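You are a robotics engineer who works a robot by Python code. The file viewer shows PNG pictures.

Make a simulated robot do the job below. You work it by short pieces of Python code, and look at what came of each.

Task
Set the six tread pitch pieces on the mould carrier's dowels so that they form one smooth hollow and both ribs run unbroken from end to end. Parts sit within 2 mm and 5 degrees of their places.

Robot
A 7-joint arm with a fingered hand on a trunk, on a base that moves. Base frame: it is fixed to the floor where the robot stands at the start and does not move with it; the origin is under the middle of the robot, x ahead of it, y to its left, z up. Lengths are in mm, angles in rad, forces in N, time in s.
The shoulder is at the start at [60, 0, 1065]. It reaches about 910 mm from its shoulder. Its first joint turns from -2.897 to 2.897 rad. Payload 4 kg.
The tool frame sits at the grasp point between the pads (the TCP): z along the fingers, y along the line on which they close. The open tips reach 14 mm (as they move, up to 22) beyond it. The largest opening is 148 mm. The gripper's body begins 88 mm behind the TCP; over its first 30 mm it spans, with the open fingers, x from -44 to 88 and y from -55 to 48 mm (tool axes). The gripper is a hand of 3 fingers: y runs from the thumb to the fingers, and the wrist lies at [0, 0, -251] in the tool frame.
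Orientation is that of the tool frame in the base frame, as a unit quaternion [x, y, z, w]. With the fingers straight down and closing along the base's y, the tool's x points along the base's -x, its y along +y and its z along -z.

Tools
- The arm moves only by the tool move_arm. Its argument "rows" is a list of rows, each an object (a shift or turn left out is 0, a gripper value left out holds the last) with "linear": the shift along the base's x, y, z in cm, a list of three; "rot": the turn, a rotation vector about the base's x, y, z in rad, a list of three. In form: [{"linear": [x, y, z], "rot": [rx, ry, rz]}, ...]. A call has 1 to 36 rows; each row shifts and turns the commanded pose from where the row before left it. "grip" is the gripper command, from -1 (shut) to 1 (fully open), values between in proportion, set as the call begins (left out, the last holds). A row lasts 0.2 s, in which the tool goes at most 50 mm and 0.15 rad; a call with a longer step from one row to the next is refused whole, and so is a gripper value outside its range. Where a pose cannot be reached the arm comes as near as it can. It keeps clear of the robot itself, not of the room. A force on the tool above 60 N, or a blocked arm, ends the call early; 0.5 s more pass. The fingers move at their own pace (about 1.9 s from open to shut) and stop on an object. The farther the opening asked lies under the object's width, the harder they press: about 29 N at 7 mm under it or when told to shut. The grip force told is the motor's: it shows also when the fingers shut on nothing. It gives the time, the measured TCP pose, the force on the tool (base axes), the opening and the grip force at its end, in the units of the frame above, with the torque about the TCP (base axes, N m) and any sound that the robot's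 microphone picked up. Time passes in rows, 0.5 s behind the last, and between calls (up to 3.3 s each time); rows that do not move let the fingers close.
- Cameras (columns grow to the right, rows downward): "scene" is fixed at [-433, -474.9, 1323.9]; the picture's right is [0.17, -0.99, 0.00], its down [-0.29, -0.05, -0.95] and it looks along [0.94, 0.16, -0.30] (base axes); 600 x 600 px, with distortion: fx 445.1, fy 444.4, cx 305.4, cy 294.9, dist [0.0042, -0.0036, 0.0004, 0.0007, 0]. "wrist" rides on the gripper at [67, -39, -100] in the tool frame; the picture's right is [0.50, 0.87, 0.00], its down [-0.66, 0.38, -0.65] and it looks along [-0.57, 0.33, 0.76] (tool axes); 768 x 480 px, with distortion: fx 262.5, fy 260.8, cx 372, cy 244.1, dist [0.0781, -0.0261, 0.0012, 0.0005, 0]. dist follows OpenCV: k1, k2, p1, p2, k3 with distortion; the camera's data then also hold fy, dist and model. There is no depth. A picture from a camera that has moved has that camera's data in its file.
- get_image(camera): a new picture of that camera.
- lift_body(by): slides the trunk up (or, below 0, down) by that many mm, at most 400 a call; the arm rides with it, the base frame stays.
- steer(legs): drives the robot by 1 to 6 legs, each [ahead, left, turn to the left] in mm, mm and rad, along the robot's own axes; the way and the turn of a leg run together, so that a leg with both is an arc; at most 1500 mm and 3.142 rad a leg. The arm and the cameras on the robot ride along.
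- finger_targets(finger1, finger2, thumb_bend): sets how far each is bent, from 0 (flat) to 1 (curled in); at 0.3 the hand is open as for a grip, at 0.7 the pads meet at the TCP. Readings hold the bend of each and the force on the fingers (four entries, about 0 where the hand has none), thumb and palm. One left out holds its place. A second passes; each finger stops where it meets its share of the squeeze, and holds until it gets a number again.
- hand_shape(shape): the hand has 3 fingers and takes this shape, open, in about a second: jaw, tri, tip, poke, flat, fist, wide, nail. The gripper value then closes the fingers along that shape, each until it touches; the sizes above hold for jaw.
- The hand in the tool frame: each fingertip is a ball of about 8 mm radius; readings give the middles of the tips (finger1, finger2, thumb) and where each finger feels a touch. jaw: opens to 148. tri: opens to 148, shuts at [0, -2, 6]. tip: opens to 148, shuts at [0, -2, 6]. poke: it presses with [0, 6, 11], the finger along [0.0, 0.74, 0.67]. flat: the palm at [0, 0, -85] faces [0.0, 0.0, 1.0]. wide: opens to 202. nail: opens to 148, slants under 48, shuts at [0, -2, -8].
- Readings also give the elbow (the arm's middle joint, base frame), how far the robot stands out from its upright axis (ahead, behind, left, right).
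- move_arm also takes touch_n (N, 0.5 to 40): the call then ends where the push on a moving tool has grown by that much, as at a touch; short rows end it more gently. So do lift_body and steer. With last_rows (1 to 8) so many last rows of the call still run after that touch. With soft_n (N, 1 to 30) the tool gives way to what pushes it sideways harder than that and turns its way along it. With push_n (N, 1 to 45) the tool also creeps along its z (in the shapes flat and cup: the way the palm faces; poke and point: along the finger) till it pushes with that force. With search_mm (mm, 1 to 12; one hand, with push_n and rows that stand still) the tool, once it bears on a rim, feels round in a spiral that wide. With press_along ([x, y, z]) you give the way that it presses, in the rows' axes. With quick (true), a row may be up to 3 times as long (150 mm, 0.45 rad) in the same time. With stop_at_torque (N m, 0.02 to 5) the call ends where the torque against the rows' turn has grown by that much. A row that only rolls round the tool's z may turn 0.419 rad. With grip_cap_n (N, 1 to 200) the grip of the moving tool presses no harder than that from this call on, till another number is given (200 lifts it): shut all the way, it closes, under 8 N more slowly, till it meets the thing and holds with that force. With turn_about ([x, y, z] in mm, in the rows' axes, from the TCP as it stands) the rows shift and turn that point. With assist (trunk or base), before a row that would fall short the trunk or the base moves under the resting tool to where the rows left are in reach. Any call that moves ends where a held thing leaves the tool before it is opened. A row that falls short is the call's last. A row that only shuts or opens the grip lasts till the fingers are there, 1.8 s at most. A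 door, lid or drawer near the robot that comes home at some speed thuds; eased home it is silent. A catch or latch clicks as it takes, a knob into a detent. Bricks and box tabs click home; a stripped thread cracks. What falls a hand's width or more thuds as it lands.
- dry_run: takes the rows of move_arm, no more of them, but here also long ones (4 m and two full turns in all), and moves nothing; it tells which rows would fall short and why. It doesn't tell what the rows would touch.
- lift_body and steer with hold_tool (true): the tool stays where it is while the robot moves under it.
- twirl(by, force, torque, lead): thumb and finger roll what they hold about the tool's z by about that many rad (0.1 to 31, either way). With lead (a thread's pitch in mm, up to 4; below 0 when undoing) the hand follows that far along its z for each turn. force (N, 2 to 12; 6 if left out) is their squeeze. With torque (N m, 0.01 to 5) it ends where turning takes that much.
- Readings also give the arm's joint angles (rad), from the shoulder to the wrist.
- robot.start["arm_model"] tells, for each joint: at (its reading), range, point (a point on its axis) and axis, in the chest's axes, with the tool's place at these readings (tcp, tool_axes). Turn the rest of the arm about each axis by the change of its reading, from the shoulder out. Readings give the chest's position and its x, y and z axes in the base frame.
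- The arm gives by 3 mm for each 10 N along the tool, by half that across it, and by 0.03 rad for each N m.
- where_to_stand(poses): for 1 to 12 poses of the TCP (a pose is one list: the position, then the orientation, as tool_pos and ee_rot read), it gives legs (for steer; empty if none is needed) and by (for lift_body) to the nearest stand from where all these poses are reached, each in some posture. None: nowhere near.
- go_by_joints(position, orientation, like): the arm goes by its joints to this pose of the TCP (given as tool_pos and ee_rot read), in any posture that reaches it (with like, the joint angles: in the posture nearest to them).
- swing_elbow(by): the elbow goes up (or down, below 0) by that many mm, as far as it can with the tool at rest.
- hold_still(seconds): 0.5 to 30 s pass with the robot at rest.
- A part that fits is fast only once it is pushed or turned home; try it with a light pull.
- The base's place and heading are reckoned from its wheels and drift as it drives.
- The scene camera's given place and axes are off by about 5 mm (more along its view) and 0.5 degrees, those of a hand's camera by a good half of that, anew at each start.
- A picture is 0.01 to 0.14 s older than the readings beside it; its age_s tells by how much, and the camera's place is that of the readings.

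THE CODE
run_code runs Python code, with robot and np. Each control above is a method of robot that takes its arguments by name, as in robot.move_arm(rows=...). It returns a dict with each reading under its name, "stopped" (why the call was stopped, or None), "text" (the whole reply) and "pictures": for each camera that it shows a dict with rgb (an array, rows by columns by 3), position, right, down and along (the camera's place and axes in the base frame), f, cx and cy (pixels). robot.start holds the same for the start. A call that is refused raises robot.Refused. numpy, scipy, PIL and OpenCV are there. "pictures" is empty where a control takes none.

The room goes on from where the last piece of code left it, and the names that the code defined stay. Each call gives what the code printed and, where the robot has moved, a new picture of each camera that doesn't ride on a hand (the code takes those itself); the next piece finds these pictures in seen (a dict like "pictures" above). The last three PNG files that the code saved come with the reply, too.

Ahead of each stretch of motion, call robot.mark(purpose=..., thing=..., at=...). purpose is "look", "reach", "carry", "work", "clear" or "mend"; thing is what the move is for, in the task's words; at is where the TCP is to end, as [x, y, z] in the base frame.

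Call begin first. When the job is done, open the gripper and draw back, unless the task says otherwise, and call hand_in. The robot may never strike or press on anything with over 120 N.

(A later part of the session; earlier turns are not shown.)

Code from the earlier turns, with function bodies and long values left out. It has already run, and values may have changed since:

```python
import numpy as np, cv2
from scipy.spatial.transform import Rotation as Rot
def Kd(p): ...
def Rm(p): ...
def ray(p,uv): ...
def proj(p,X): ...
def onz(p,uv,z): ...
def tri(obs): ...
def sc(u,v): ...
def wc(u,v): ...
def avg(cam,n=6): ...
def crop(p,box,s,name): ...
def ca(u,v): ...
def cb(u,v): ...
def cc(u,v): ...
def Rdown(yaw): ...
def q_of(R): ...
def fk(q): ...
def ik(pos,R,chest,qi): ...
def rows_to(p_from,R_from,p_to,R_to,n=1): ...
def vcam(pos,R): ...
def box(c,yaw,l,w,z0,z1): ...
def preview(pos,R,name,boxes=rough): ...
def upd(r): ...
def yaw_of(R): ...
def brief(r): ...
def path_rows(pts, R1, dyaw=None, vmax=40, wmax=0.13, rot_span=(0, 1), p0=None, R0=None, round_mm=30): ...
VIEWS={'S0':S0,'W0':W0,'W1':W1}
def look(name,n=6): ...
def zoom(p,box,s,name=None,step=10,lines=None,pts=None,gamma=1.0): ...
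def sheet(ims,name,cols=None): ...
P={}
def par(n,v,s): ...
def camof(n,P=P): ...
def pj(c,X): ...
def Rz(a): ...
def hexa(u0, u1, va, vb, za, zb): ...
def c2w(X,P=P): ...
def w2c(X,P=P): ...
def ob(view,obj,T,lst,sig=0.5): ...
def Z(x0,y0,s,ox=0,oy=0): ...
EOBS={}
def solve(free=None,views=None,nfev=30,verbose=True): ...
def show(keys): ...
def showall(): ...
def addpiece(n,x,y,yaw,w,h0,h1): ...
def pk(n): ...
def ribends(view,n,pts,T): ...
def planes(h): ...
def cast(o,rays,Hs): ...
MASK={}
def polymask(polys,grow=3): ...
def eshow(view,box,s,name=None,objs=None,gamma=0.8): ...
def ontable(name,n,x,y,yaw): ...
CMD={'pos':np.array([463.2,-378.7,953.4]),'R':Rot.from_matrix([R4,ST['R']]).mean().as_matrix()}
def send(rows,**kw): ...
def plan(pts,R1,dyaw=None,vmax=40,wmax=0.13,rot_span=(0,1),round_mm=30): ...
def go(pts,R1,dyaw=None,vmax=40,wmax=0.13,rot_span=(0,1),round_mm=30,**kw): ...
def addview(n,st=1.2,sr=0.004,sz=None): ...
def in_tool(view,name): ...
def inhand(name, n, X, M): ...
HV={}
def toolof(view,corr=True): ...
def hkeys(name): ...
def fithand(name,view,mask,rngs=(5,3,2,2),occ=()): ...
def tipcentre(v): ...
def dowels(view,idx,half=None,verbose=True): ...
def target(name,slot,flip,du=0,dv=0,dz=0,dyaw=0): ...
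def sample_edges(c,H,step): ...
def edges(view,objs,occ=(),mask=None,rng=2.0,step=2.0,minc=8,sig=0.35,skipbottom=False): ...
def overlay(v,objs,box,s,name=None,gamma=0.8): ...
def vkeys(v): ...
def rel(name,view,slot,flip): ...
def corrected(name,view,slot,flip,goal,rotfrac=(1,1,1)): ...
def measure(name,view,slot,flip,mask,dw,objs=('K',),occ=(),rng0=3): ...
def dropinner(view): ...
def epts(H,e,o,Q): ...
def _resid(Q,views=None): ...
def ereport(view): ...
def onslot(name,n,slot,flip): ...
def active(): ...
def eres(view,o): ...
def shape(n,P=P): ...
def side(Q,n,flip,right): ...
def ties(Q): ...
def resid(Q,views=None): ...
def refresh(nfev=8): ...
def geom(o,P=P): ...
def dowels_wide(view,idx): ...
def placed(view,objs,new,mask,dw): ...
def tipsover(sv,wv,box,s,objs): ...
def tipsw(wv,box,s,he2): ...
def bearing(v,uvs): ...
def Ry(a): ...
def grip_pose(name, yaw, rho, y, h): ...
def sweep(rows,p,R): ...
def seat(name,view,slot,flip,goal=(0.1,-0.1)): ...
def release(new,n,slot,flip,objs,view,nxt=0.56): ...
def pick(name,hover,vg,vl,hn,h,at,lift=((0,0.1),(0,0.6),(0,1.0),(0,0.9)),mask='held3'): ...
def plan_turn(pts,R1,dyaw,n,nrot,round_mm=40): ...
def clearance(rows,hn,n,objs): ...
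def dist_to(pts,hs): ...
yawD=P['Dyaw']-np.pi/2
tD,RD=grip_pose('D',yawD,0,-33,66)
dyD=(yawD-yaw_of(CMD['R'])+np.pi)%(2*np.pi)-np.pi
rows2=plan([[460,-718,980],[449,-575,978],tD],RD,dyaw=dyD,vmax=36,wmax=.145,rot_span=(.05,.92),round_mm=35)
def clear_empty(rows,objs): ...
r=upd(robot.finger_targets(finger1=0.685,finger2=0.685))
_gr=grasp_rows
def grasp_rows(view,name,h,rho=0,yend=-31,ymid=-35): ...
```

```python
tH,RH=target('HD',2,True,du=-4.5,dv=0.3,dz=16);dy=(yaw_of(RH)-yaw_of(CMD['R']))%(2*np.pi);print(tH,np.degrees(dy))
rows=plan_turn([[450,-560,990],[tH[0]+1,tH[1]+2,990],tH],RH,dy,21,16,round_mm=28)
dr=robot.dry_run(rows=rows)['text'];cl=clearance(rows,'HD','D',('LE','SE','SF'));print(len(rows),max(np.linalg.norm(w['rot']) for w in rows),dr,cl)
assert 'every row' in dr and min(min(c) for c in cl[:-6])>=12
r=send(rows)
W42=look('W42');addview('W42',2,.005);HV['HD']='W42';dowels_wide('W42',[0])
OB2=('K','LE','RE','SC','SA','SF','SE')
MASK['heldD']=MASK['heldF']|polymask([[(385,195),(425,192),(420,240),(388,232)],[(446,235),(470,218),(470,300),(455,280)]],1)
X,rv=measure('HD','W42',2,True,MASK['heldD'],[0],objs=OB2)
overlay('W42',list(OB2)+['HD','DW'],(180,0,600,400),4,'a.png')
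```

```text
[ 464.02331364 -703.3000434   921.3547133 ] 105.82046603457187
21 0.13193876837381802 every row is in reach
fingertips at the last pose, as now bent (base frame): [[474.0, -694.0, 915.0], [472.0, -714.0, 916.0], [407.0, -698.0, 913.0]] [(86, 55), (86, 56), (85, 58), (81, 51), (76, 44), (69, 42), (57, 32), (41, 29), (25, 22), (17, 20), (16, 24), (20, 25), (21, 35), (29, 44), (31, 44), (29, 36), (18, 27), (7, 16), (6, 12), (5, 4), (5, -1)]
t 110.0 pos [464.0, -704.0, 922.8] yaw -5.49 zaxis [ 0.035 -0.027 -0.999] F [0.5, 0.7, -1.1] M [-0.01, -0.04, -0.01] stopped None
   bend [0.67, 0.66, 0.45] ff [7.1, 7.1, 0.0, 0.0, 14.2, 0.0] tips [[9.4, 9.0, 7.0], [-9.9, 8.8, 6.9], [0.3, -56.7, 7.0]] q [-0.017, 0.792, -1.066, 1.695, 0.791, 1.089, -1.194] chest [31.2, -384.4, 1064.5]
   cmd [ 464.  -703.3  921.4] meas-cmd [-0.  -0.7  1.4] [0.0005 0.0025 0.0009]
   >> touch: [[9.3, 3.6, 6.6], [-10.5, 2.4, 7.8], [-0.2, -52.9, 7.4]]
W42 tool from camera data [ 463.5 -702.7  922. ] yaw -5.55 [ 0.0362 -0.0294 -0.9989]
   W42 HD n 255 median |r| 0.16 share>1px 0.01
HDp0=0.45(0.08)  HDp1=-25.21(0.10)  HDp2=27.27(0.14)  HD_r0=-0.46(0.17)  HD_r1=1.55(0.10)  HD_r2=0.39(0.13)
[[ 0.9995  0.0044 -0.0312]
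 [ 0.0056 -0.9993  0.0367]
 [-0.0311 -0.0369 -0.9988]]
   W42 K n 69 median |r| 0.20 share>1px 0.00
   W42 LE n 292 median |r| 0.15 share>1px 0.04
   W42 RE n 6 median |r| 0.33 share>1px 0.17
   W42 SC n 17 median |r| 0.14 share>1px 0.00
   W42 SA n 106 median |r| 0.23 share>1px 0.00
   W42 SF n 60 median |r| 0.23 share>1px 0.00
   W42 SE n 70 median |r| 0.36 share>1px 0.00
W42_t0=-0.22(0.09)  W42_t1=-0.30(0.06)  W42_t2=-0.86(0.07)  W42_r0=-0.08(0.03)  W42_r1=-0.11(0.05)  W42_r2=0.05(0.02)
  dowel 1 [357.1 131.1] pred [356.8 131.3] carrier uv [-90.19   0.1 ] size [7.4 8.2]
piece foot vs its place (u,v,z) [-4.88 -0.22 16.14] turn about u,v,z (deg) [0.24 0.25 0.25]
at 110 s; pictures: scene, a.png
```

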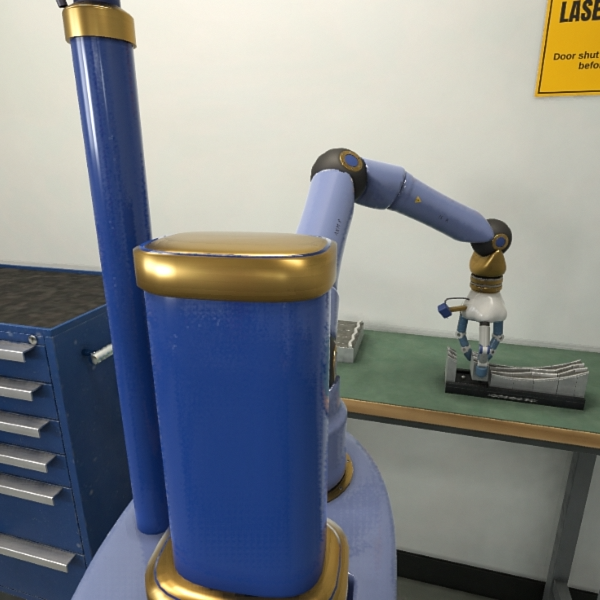

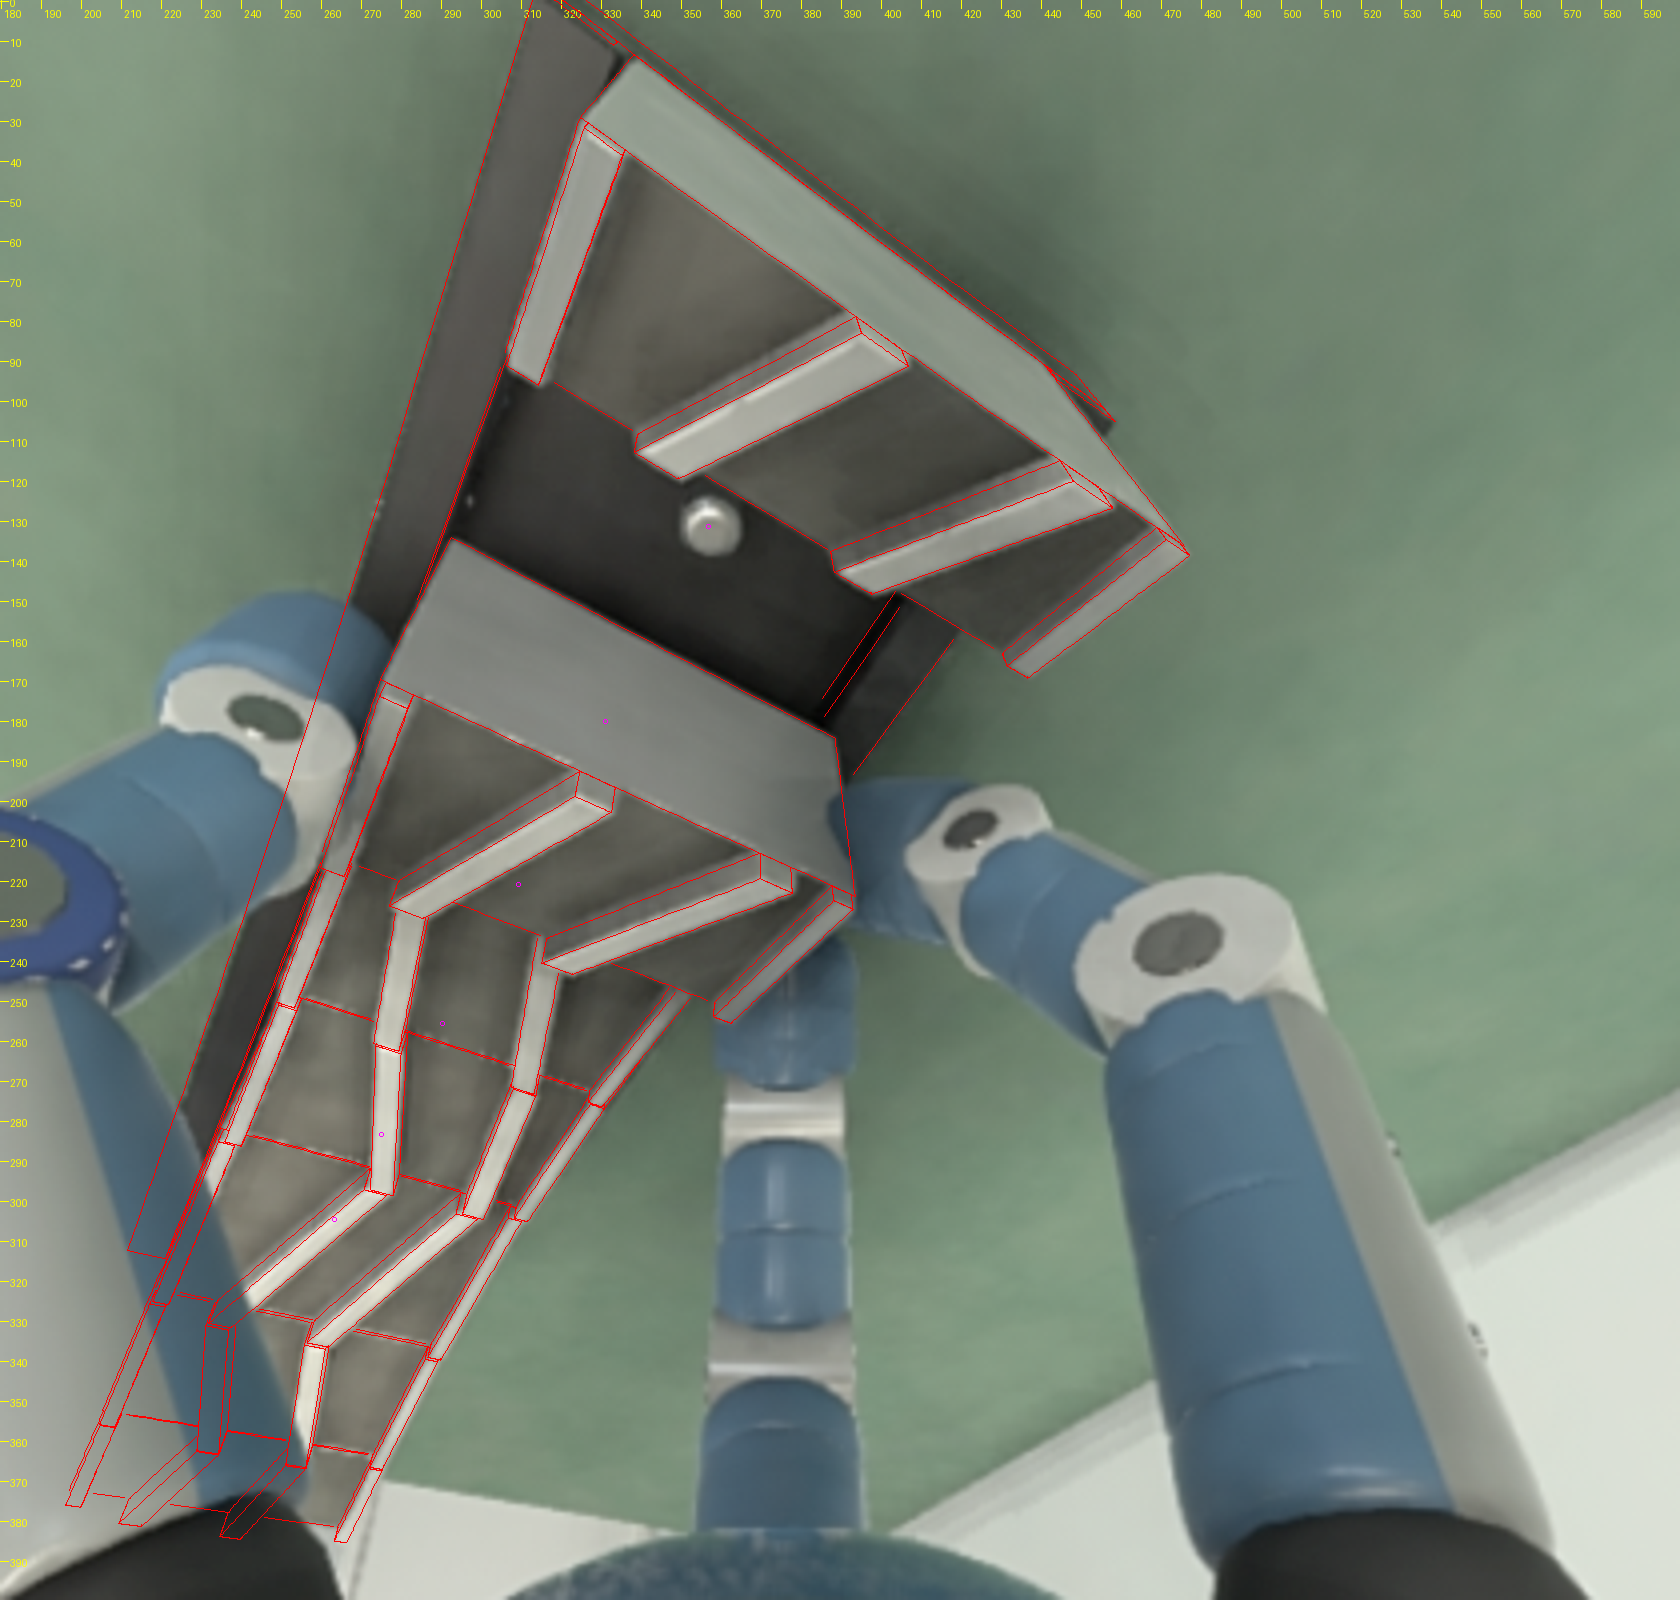

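```python
t2,R2=corrected('HD','W42',2,True,(0.2,0,9.0),(0.7,0.7,0.7))
r=go([t2],R2,vmax=4,touch_n=4)
W43=look('W43');addview('W43',2,.005);HV['HD']='W43'
X,rv=measure('HD','W43',2,True,MASK['heldD'],[],objs=OB2)
if np.hypot(X[0],X[1])<1.3 and not r['stopped']:
    ok=seat('HD','W43',2,True,goal=(0.35,-0.1))
    W44=look('W44');addview('W44',2,.005);HV['HD']='W44'
    X,rv=measure('HD','W44',2,True,MASK['heldD'],[],objs=OB2)
    zoom(W44,(200,0,550,400),3,'a.png',gamma=.8)
```

```text
piece foot vs its place (u,v,z) [-4.88 -0.22 16.14] turn about u,v,z (deg) [0.24 0.25 0.25]
t 111.0 pos [463.5, -709.6, 914.5] yaw -5.49 zaxis [ 0.035 -0.027 -0.999] F [-0.8, -0.6, 0.0] M [-0.02, -0.03, 0.0] stopped None
   bend [0.67, 0.66, 0.45] ff [6.9, 7.1, 0.1, 0.0, 14.2, 0.0] tips [[9.4, 9.0, 7.0], [-9.9, 8.8, 6.9], [0.3, -56.7, 7.0]] q [0.007, 0.81, -1.049, 1.684, 0.801, 1.082, -1.204] chest [31.3, -384.5, 1064.5]
   cmd [ 463.8 -708.4  914.1] meas-cmd [-0.3 -1.2  0.4] [ 0.0033 -0.0007  0.0039]
   >> touch: [[9.9, 4.0, 6.6], [-9.8, 3.4, 7.7], [-0.9, -52.7, 7.5]]
W43 tool from camera data [ 463.8 -708.4  912.3] yaw -5.57 [ 0.0359 -0.0292 -0.9989]
   W43 HD n 259 median |r| 0.16 share>1px 0.02
HDp0=0.42(0.08)  HDp1=-25.26(0.10)  HDp2=27.25(0.14)  HD_r0=-0.39(0.17)  HD_r1=1.50(0.10)  HD_r2=0.41(0.13)
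[[ 0.9995  0.0049 -0.0304]
 [ 0.006  -0.9993  0.038 ]
 [-0.0302 -0.0382 -0.9988]]
   W43 K n 99 median |r| 0.11 share>1px 0.00
   W43 LE n 391 median |r| 0.14 share>1px 0.05
   W43 RE n 4 median |r| 0.33 share>1px 0.00
   W43 SC n 14 median |r| 0.17 share>1px 0.00
   W43 SA n 99 median |r| 0.20 share>1px 0.01
   W43 SF n 46 median |r| 0.16 share>1px 0.00
   W43 SE n 87 median |r| 0.29 share>1px 0.00
W43_t0=0.04(0.07)  W43_t1=-0.15(0.04)  W43_t2=0.94(0.05)  W43_r0=-0.04(0.02)  W43_r1=-0.16(0.04)  W43_r2=0.02(0.01)
piece foot vs its place (u,v,z) [0.51 0.97 8.2 ] turn about u,v,z (deg) [0.19 0.25 0.18]
piece foot vs its place (u,v,z) [0.51 0.97 8.2 ] turn about u,v,z (deg) [0.19 0.25 0.18]
piece foot vs its place (u,v,z) [0.51 0.97 8.2 ] turn about u,v,z (deg) [0.19 0.25 0.18]
piece foot vs its place (u,v,z) [0.51 0.97 8.2 ] turn about u,v,z (deg) [0.19 0.25 0.18]
t 112.7 pos [462.6, -707.0, 911.4] yaw -5.65 zaxis [ 0.037 -0.029 -0.999] F [2.5, -1.4, -2.5] M [-0.05, -0.13, -0.01] stopped None
   bend [0.67, 0.66, 0.45] ff [8.1, 8.3, 0.1, 0.0, 13.7, 0.0] tips [[9.4, 9.0, 7.0], [-9.9, 8.8, 6.9], [0.3, -56.7, 7.0]] q [0.005, 0.806, -1.042, 1.7, 0.806, 1.065, -1.211] chest [31.4, -384.5, 1064.5]
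   cmd [ 462.7 -708.2  908.9] meas-cmd [-0.1  1.2  2.5] [ 0.0018 -0.0021  0.0041]
   >> touch: [[10.2, 4.0, 7.3], [-10.7, 4.6, 7.7], [0.1, -51.8, 7.0]]
t 113.5 pos [463.1, -708.6, 906.9] yaw -5.97 zaxis [ 0.034 -0.031 -0.999] F [5.4, -0.8, 0.1] M [-0.01, -0.14, 0.03] stopped None
   bend [0.67, 0.66, 0.44] ff [4.7, 4.8, 0.0, 0.0, 4.0, 0.0] tips [[9.4, 9.0, 7.0], [-9.9, 8.3, 7.0], [-0.6, -59.6, 7.3]] q [0.007, 0.817, -1.038, 1.698, 0.81, 1.059, -1.204] chest [30.3, -383.6, 1063.1]
   cmd [ 462.7 -708.2  905.1] meas-cmd [ 0.4 -0.4  1.8] [-0.0007  0.0008 -0.0016]
   >> touch: [[10.4, 3.1, 6.9], [-9.6, 2.6, 7.0], [-0.3, -53.3, 5.8]]
W44 tool from camera data [ 463.4 -709.2  905. ] yaw -6.00 [ 0.0344 -0.0343 -0.9988]
   W44 HD n 254 median |r| 0.19 share>1px 0.01
HDp0=0.35(0.08)  HDp1=-25.55(0.10)  HDp2=27.45(0.15)  HD_r0=-0.79(0.17)  HD_r1=1.32(0.10)  HD_r2=0.18(0.13)
[[ 0.9996  0.0011 -0.0271]
 [ 0.002  -0.9995  0.0311]
 [-0.0271 -0.0311 -0.9991]]
   W44 K n 72 median |r| 0.17 share>1px 0.00
   W44 LE n 383 median |r| 0.17 share>1px 0.06
   W44 RE n 5 median |r| 0.40 share>1px 0.20
   W44 SC n 14 median |r| 0.14 share>1px 0.00
   W44 SA n 94 median |r| 0.21 share>1px 0.01
   W44 SF n 52 median |r| 0.11 share>1px 0.00
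   W44 SE n 96 median |r| 0.26 share>1px 0.00
W44_t0=-0.34(0.06)  W44_t1=1.01(0.04)  W44_t2=0.48(0.04)  W44_r0=-0.04(0.02)  W44_r1=-0.13(0.04)  W44_r2=0.04(0.01)
piece foot vs its place (u,v,z) [ 0.31 -0.15  0.27] turn about u,v,z (deg) [ 0.52 -0.22 -0.02]
at 113 s; pictures: scene, a.png
```

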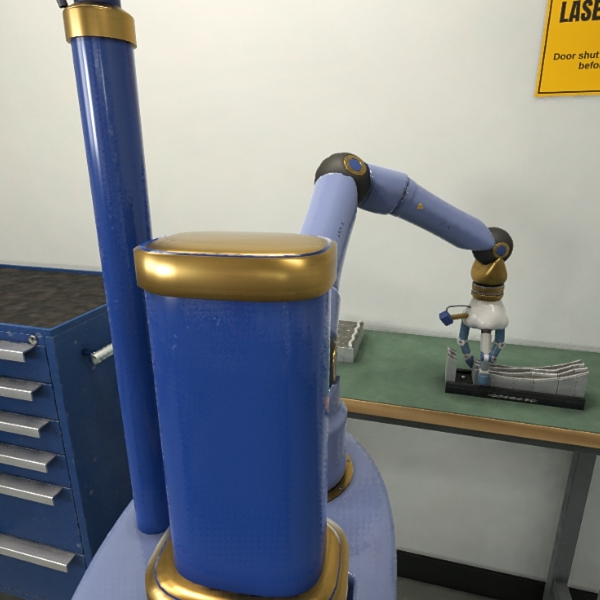

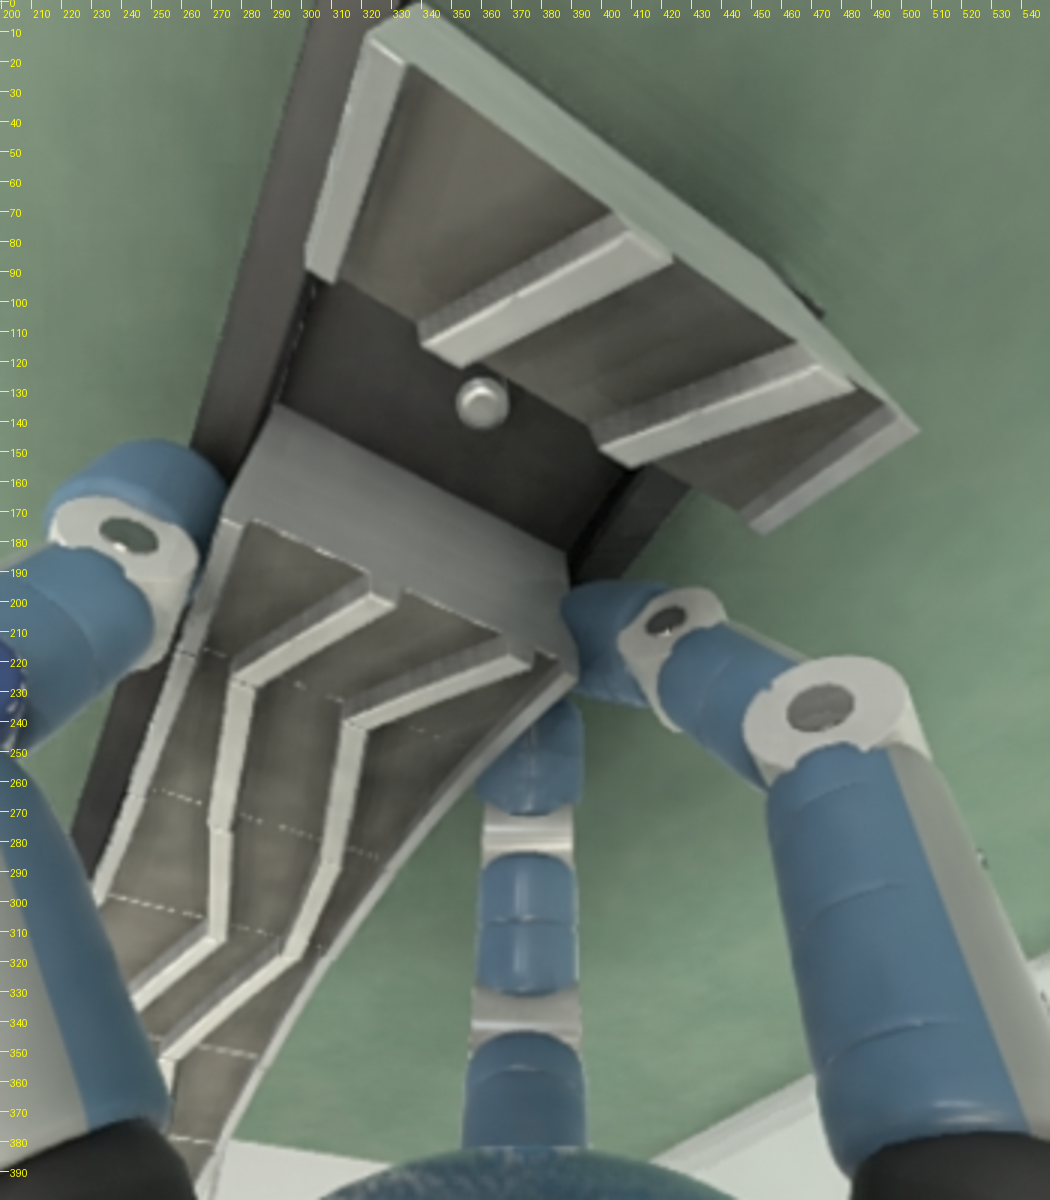

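```python
release('SD','D',2,True,list(OB2),'W45')
zoom(VIEWS['W45'],(150,0,600,400),3,'b.png',gamma=.8)
yawB=P['Byaw']+np.pi/2;tB,RB=grip_pose('B',yawB,0,-33,82);dyB=(yawB-yaw_of(CMD['R'])+np.pi)%(2*np.pi)-np.pi
rows2=plan([[468,-695,985],[620,-190,975],tB],RB,dyaw=dyB,vmax=46,wmax=.145,rot_span=(.1,.9),round_mm=35)
print(np.degrees(dyB),tB,len(rows2),robot.dry_run(rows=rows2+[{'linear':[0,0,-5.4]}])['text'])
print(clear_empty(rows2,['LE','SD','B']))
```

```text
t 115.5 pos [462.4, -709.4, 905.2] yaw -5.97 zaxis [ 0.028 -0.031 -0.999] F [-0.9, 0.6, -0.2] M [-0.03, 0.01, -0.01] stopped None
   bend [0.59, 0.59, 0.35] ff [0.0, 0.0, 0.0, 0.1, 0.0, 0.0] tips [[25.4, 14.7, 5.7], [-24.9, 14.8, 5.9], [0.4, -77.9, 5.5]] q [0.005, 0.819, -1.038, 1.698, 0.806, 1.061, -1.201] chest [29.8, -383.6, 1063.1]
None []
t 116.7 pos [464.4, -708.3, 952.1] yaw -5.97 zaxis [ 0.029 -0.033 -0.999] F [-0.4, 0.6, -0.3] M [-0.02, -0.01, 0.0] stopped None
   bend [0.56, 0.56, 0.36] ff [0.0, 0.1, 0.1, 0.0, 0.1, 0.0] tips [[28.7, 17.7, 5.7], [-29.7, 17.5, 5.7], [0.2, -76.5, 5.8]] q [-0.023, 0.768, -1.101, 1.644, 0.749, 1.157, -1.155] chest [30.0, -384.1, 1064.7]
   cmd [ 464.7 -708.4  950.1] meas-cmd [-0.3  0.1  2. ] [-0.0019  0.0051 -0.0017]
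W45 tool from camera data [ 465.1 -709.2  951.2] yaw -6.07 [ 0.0303 -0.0338 -0.999 ]
   W45 K n 119 median |r| 0.26 share>1px 0.08
   W45 LE n 178 median |r| 0.45 share>1px 0.26
   W45 RE n 29 median |r| 0.17 share>1px 0.00
   W45 SC n 35 median |r| 0.06 share>1px 0.00
   W45 SA n 91 median |r| 0.19 share>1px 0.00
   W45 SF n 46 median |r| 0.22 share>1px 0.00
   W45 SE n 61 median |r| 0.26 share>1px 0.02
   W45 SD n 199 median |r| 0.26 share>1px 0.01
SDu=-0.08(0.14)  SDv=0.25(0.07)  SDz=1.59(0.33)  SDyaw=-0.31(0.13)
-27.03274832314583 [ 655.20722944 -121.5240787   948.83729372] 18 every row is in reach
fingertips at the last pose, as now bent (base frame): [[685.0, -106.0, 889.0], [653.0, -155.0, 889.0], [590.0, -80.0, 890.0]]
[27, 29, 18, 14, 18, 48, 90, 133, 176, 194, 152, 113, 86, 73, 58, 41, 27, 15]
at 117 s; pictures: scene, b.png
```

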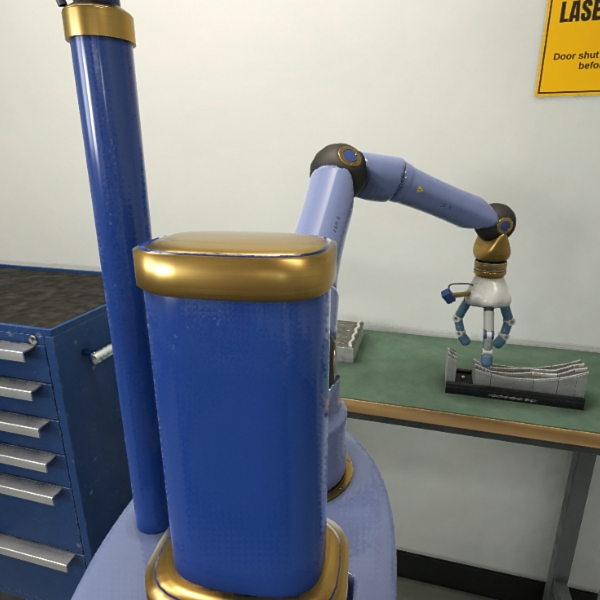

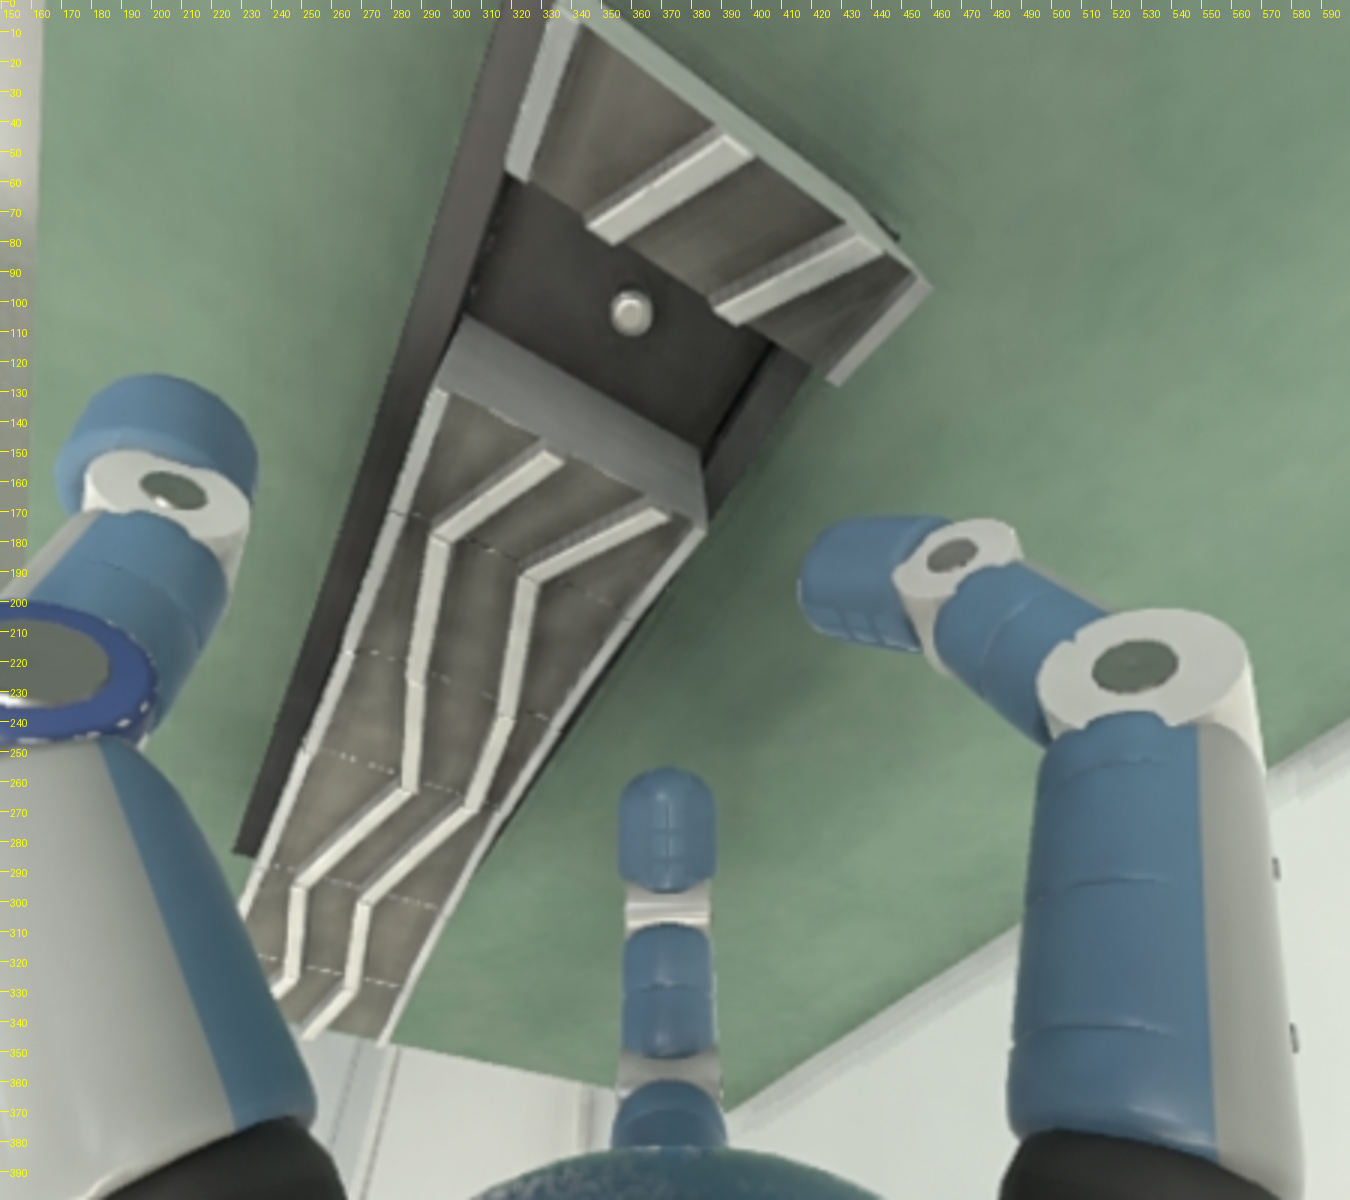

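```python
show(vkeys('W45'))
print(MASK.keys())
overlay('W45',list(OB2)+['SD'],(100,60,640,400),3,'a.png')
```

```text
W45_t0=2.21(0.16)  W45_t1=0.10(0.10)  W45_t2=1.46(0.18)  W45_r0=0.46(0.05)  W45_r1=0.82(0.06)  W45_r2=-0.30(0.02)
dict_keys(['open', 'pre', 'pre2', 'held', 'held2', 'pre3', 'rel', 'held3', 'rel2', 'pre4', 'heldF', 'rel3', 'heldD'])
at 117 s; pictures: a.png
```

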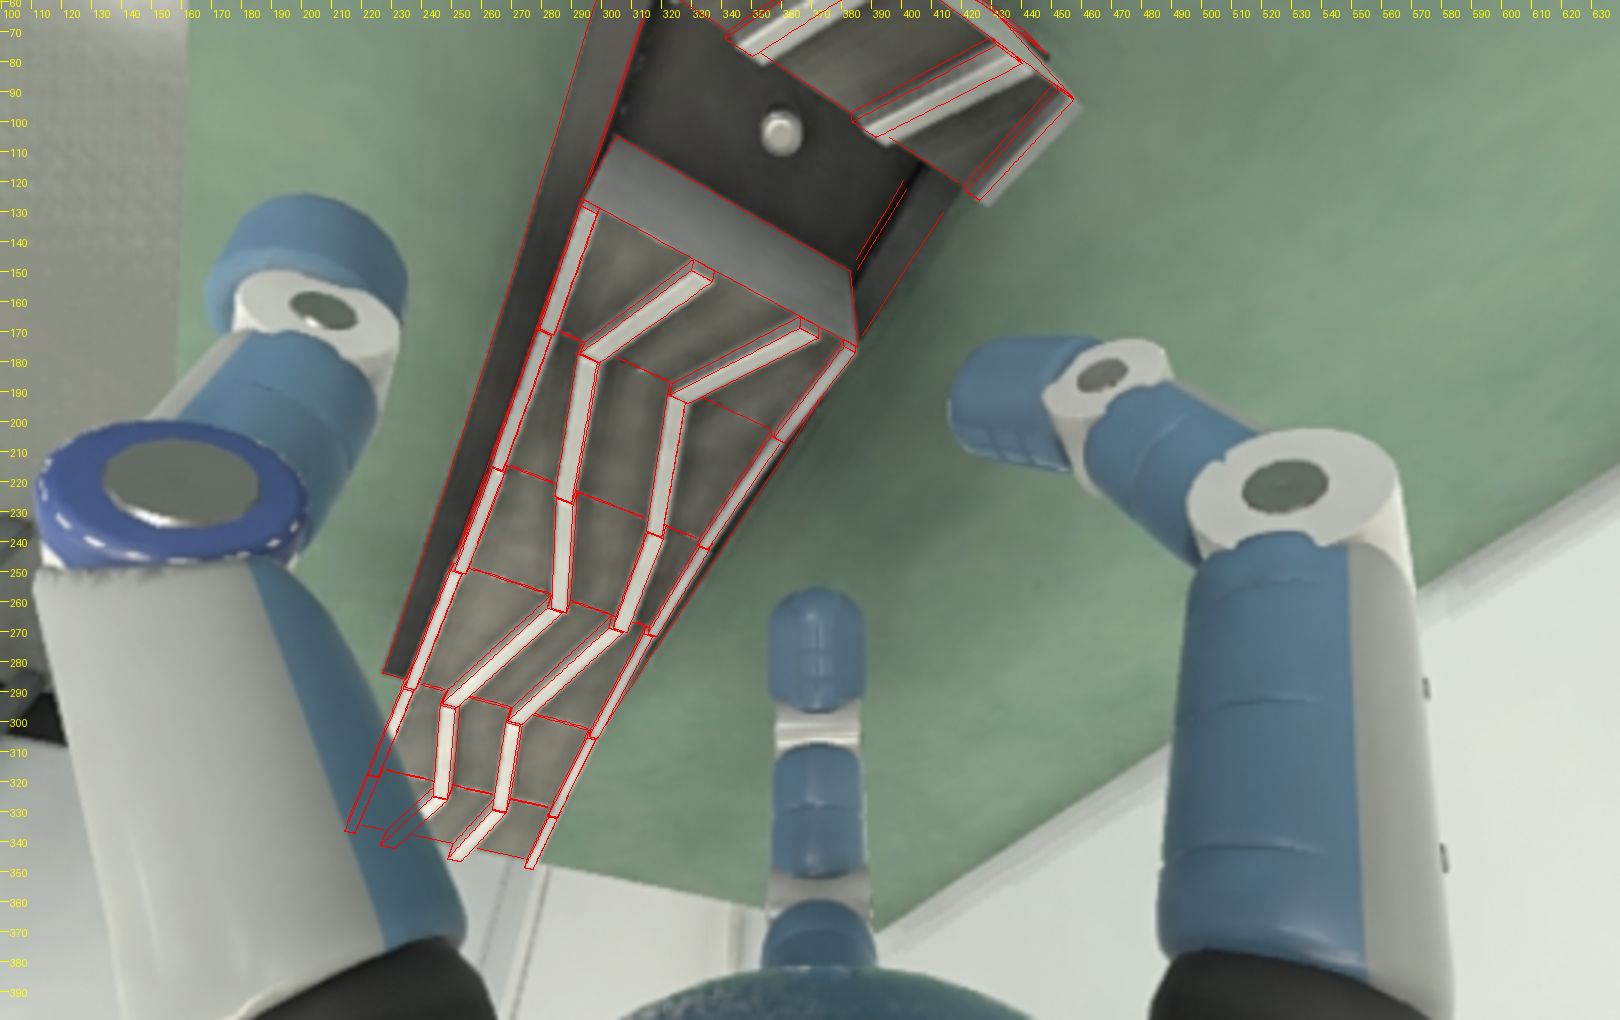

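```python
for k in('u','v','z','yaw'): P['SD'+k]=0.
for k in vkeys('W45'): P[k]=0.
for k in [k for k in EOBS if k[0]=='W45']: del EOBS[k]
dowels_wide('W45',[0])
for rg in(5,3,2):
    edges('W45',list(OB2),occ=['SD'],mask=MASK['rel3'],rng=rg);dropinner('W45');solve(free=vkeys('W45'),views=['W45'],verbose=False)
ereport('W45');show(vkeys('W45'))
placed('W45',list(OB2)+['SD'],['SD'],MASK['rel3'],[]);show(vkeys('W45'));dowels('W45',[0])
overlay('W45',list(OB2)+['SD','DW'],(200,0,500,360),3,'a.png')
```

```text
W45 K n 116 median |r| 0.21 share>1px 0.03
   W45 LE n 237 median |r| 0.13 share>1px 0.00
   W45 RE n 28 median |r| 0.19 share>1px 0.00
   W45 SC n 34 median |r| 0.14 share>1px 0.00
   W45 SA n 92 median |r| 0.18 share>1px 0.00
   W45 SF n 41 median |r| 0.16 share>1px 0.00
   W45 SE n 81 median |r| 0.33 share>1px 0.00
W45_t0=-1.14(0.13)  W45_t1=1.07(0.09)  W45_t2=-0.46(0.12)  W45_r0=-0.00(0.04)  W45_r1=-0.05(0.05)  W45_r2=0.06(0.02)
   W45 K n 118 median |r| 0.21 share>1px 0.04
   W45 LE n 238 median |r| 0.13 share>1px 0.00
   W45 RE n 28 median |r| 0.19 share>1px 0.00
   W45 SC n 34 median |r| 0.14 share>1px 0.00
   W45 SA n 92 median |r| 0.18 share>1px 0.00
   W45 SF n 41 median |r| 0.16 share>1px 0.00
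   W45 SE n 81 median |r| 0.32 share>1px 0.00
   W45 SD n 195 median |r| 0.16 share>1px 0.01
SDu=0.24(0.13)  SDv=-0.38(0.08)  SDz=0.21(0.31)  SDyaw=-0.17(0.13)
W45_t0=-1.13(0.13)  W45_t1=1.08(0.08)  W45_t2=-0.48(0.12)  W45_r0=-0.01(0.04)  W45_r1=-0.05(0.05)  W45_r2=0.06(0.02)
  dowel 1 [360.  103.9] pred [359.8 103.9] carrier uv [-90.04   0.1 ] size [7.8 8.3]
at 117 s; pictures: a.png
```

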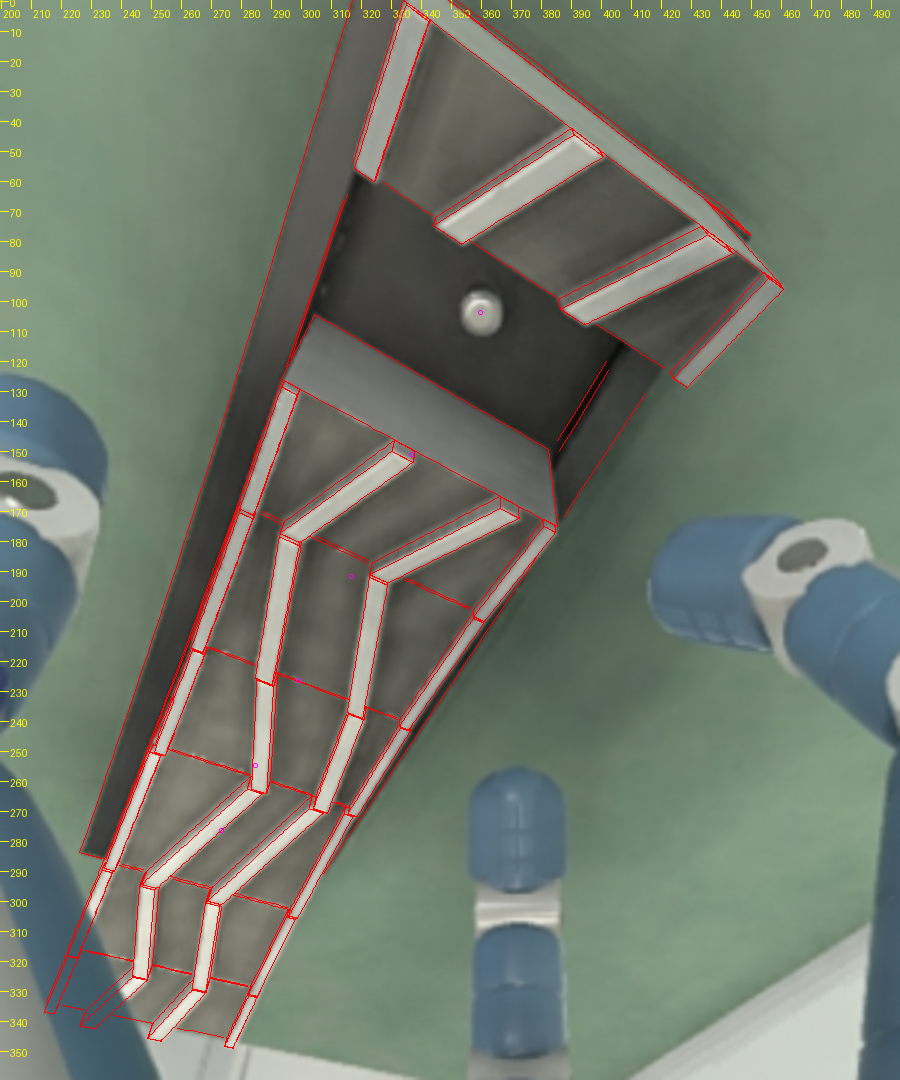

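```python
q=avg('scene',6);q['like']='S0';VIEWS['S10']=q
c=camof('S10');uv=pj(c,geom('B').reshape(-1,3));print(uv.min(0),uv.max(0))
x0,y0=(uv.mean(0)-[45,35]).astype(int)
overlay('S10',['B'],(x0,y0,x0+90,y0+70),10,'a.png')
zoom(q,(0,0,600,600),2,'b.png',step=50)
```

```text
[216.32133021 313.163776  ] [242.06481424 339.87463821]
at 117 s; pictures: a.png, b.png
```

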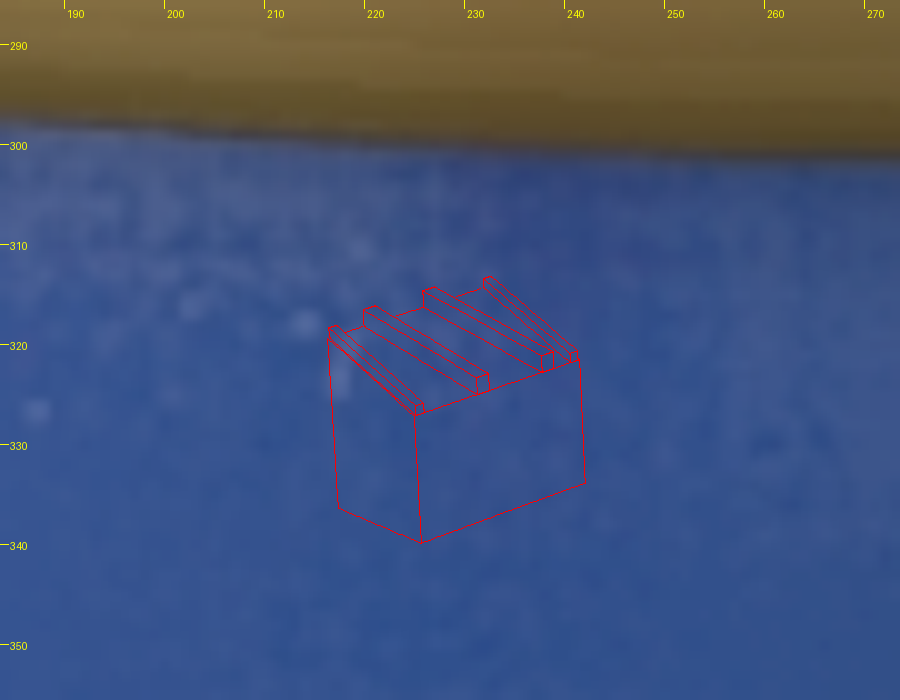

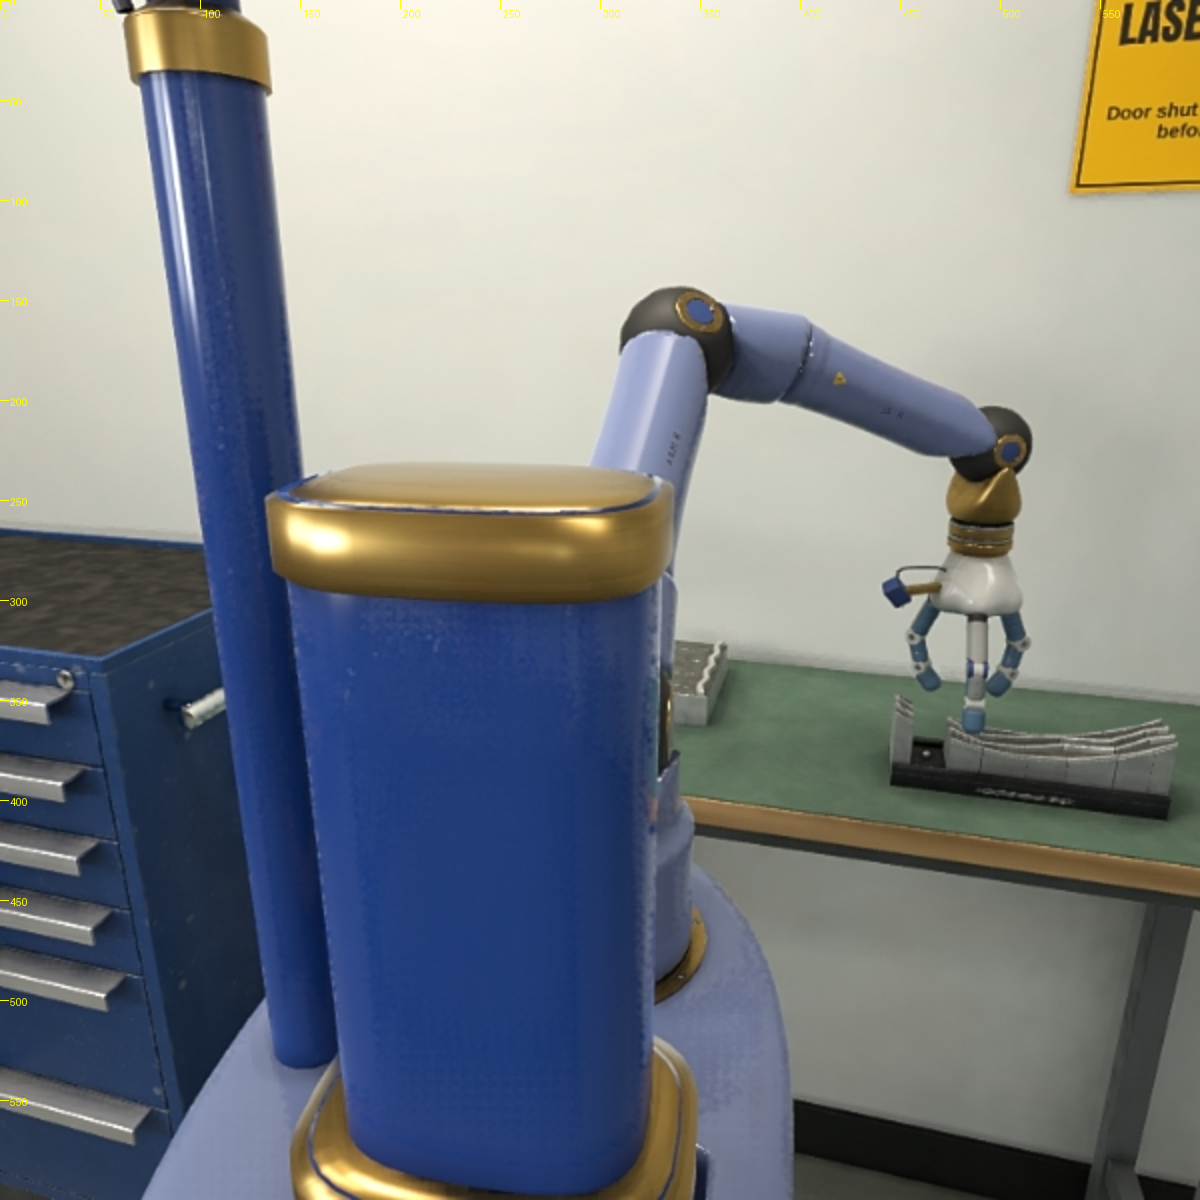

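```python
robot.mark(purpose='reach',thing='tread pitch piece',at=grip_pose('B',yawB,0,-30,27)[0].round(0).tolist())
r=send(rows2)
r=upd(robot.finger_targets(finger1=0.675,finger2=0.675));brief(r)
look('W46');addview('W46',2,.005)
overlay('W46',['B'],(100,40,600,400),3,'a.png')
```

```text
t 120.9 pos [653.8, -121.6, 950.4] yaw -32.61 zaxis [-0.006 -0.001 -1.   ] F [-0.3, -0.2, -0.1] M [0.01, 0.0, 0.03] stopped None
   bend [0.56, 0.56, 0.36] ff [0.0, 0.0, 0.0, 0.1, 0.0, 0.0] tips [[30.1, 17.2, 5.6], [-29.7, 17.5, 5.7], [0.2, -76.5, 5.8]] q [-0.796, 1.159, -1.112, 0.792, 0.965, 1.567, 0.67] chest [30.6, -383.6, 1062.9]
   cmd [ 655.2 -121.5  948.8] meas-cmd [-1.4 -0.1  1.6] [-0.0011  0.0062  0.0052]
t 122.1 pos [654.0, -121.8, 950.5] yaw -32.61 zaxis [-0.004 -0.    -1.   ] F [0.8, 0.2, 0.1] M [-0.02, 0.01, 0.01] stopped None
   bend [0.66, 0.66, 0.36] ff [0.1, 0.0, 0.0, 0.0, 0.0, 0.0] tips [[13.2, 8.2, 5.2], [-13.5, 6.6, 6.0], [0.2, -76.5, 5.8]] q [-0.798, 1.157, -1.112, 0.796, 0.965, 1.564, 0.667] chest [30.7, -383.5, 1062.9]
W46 tool from camera data [ 654.6 -121.7  948.7] yaw -32.56 [-6.0e-04 -2.3e-03 -1.0e+00]
at 122 s; pictures: scene, a.png
```

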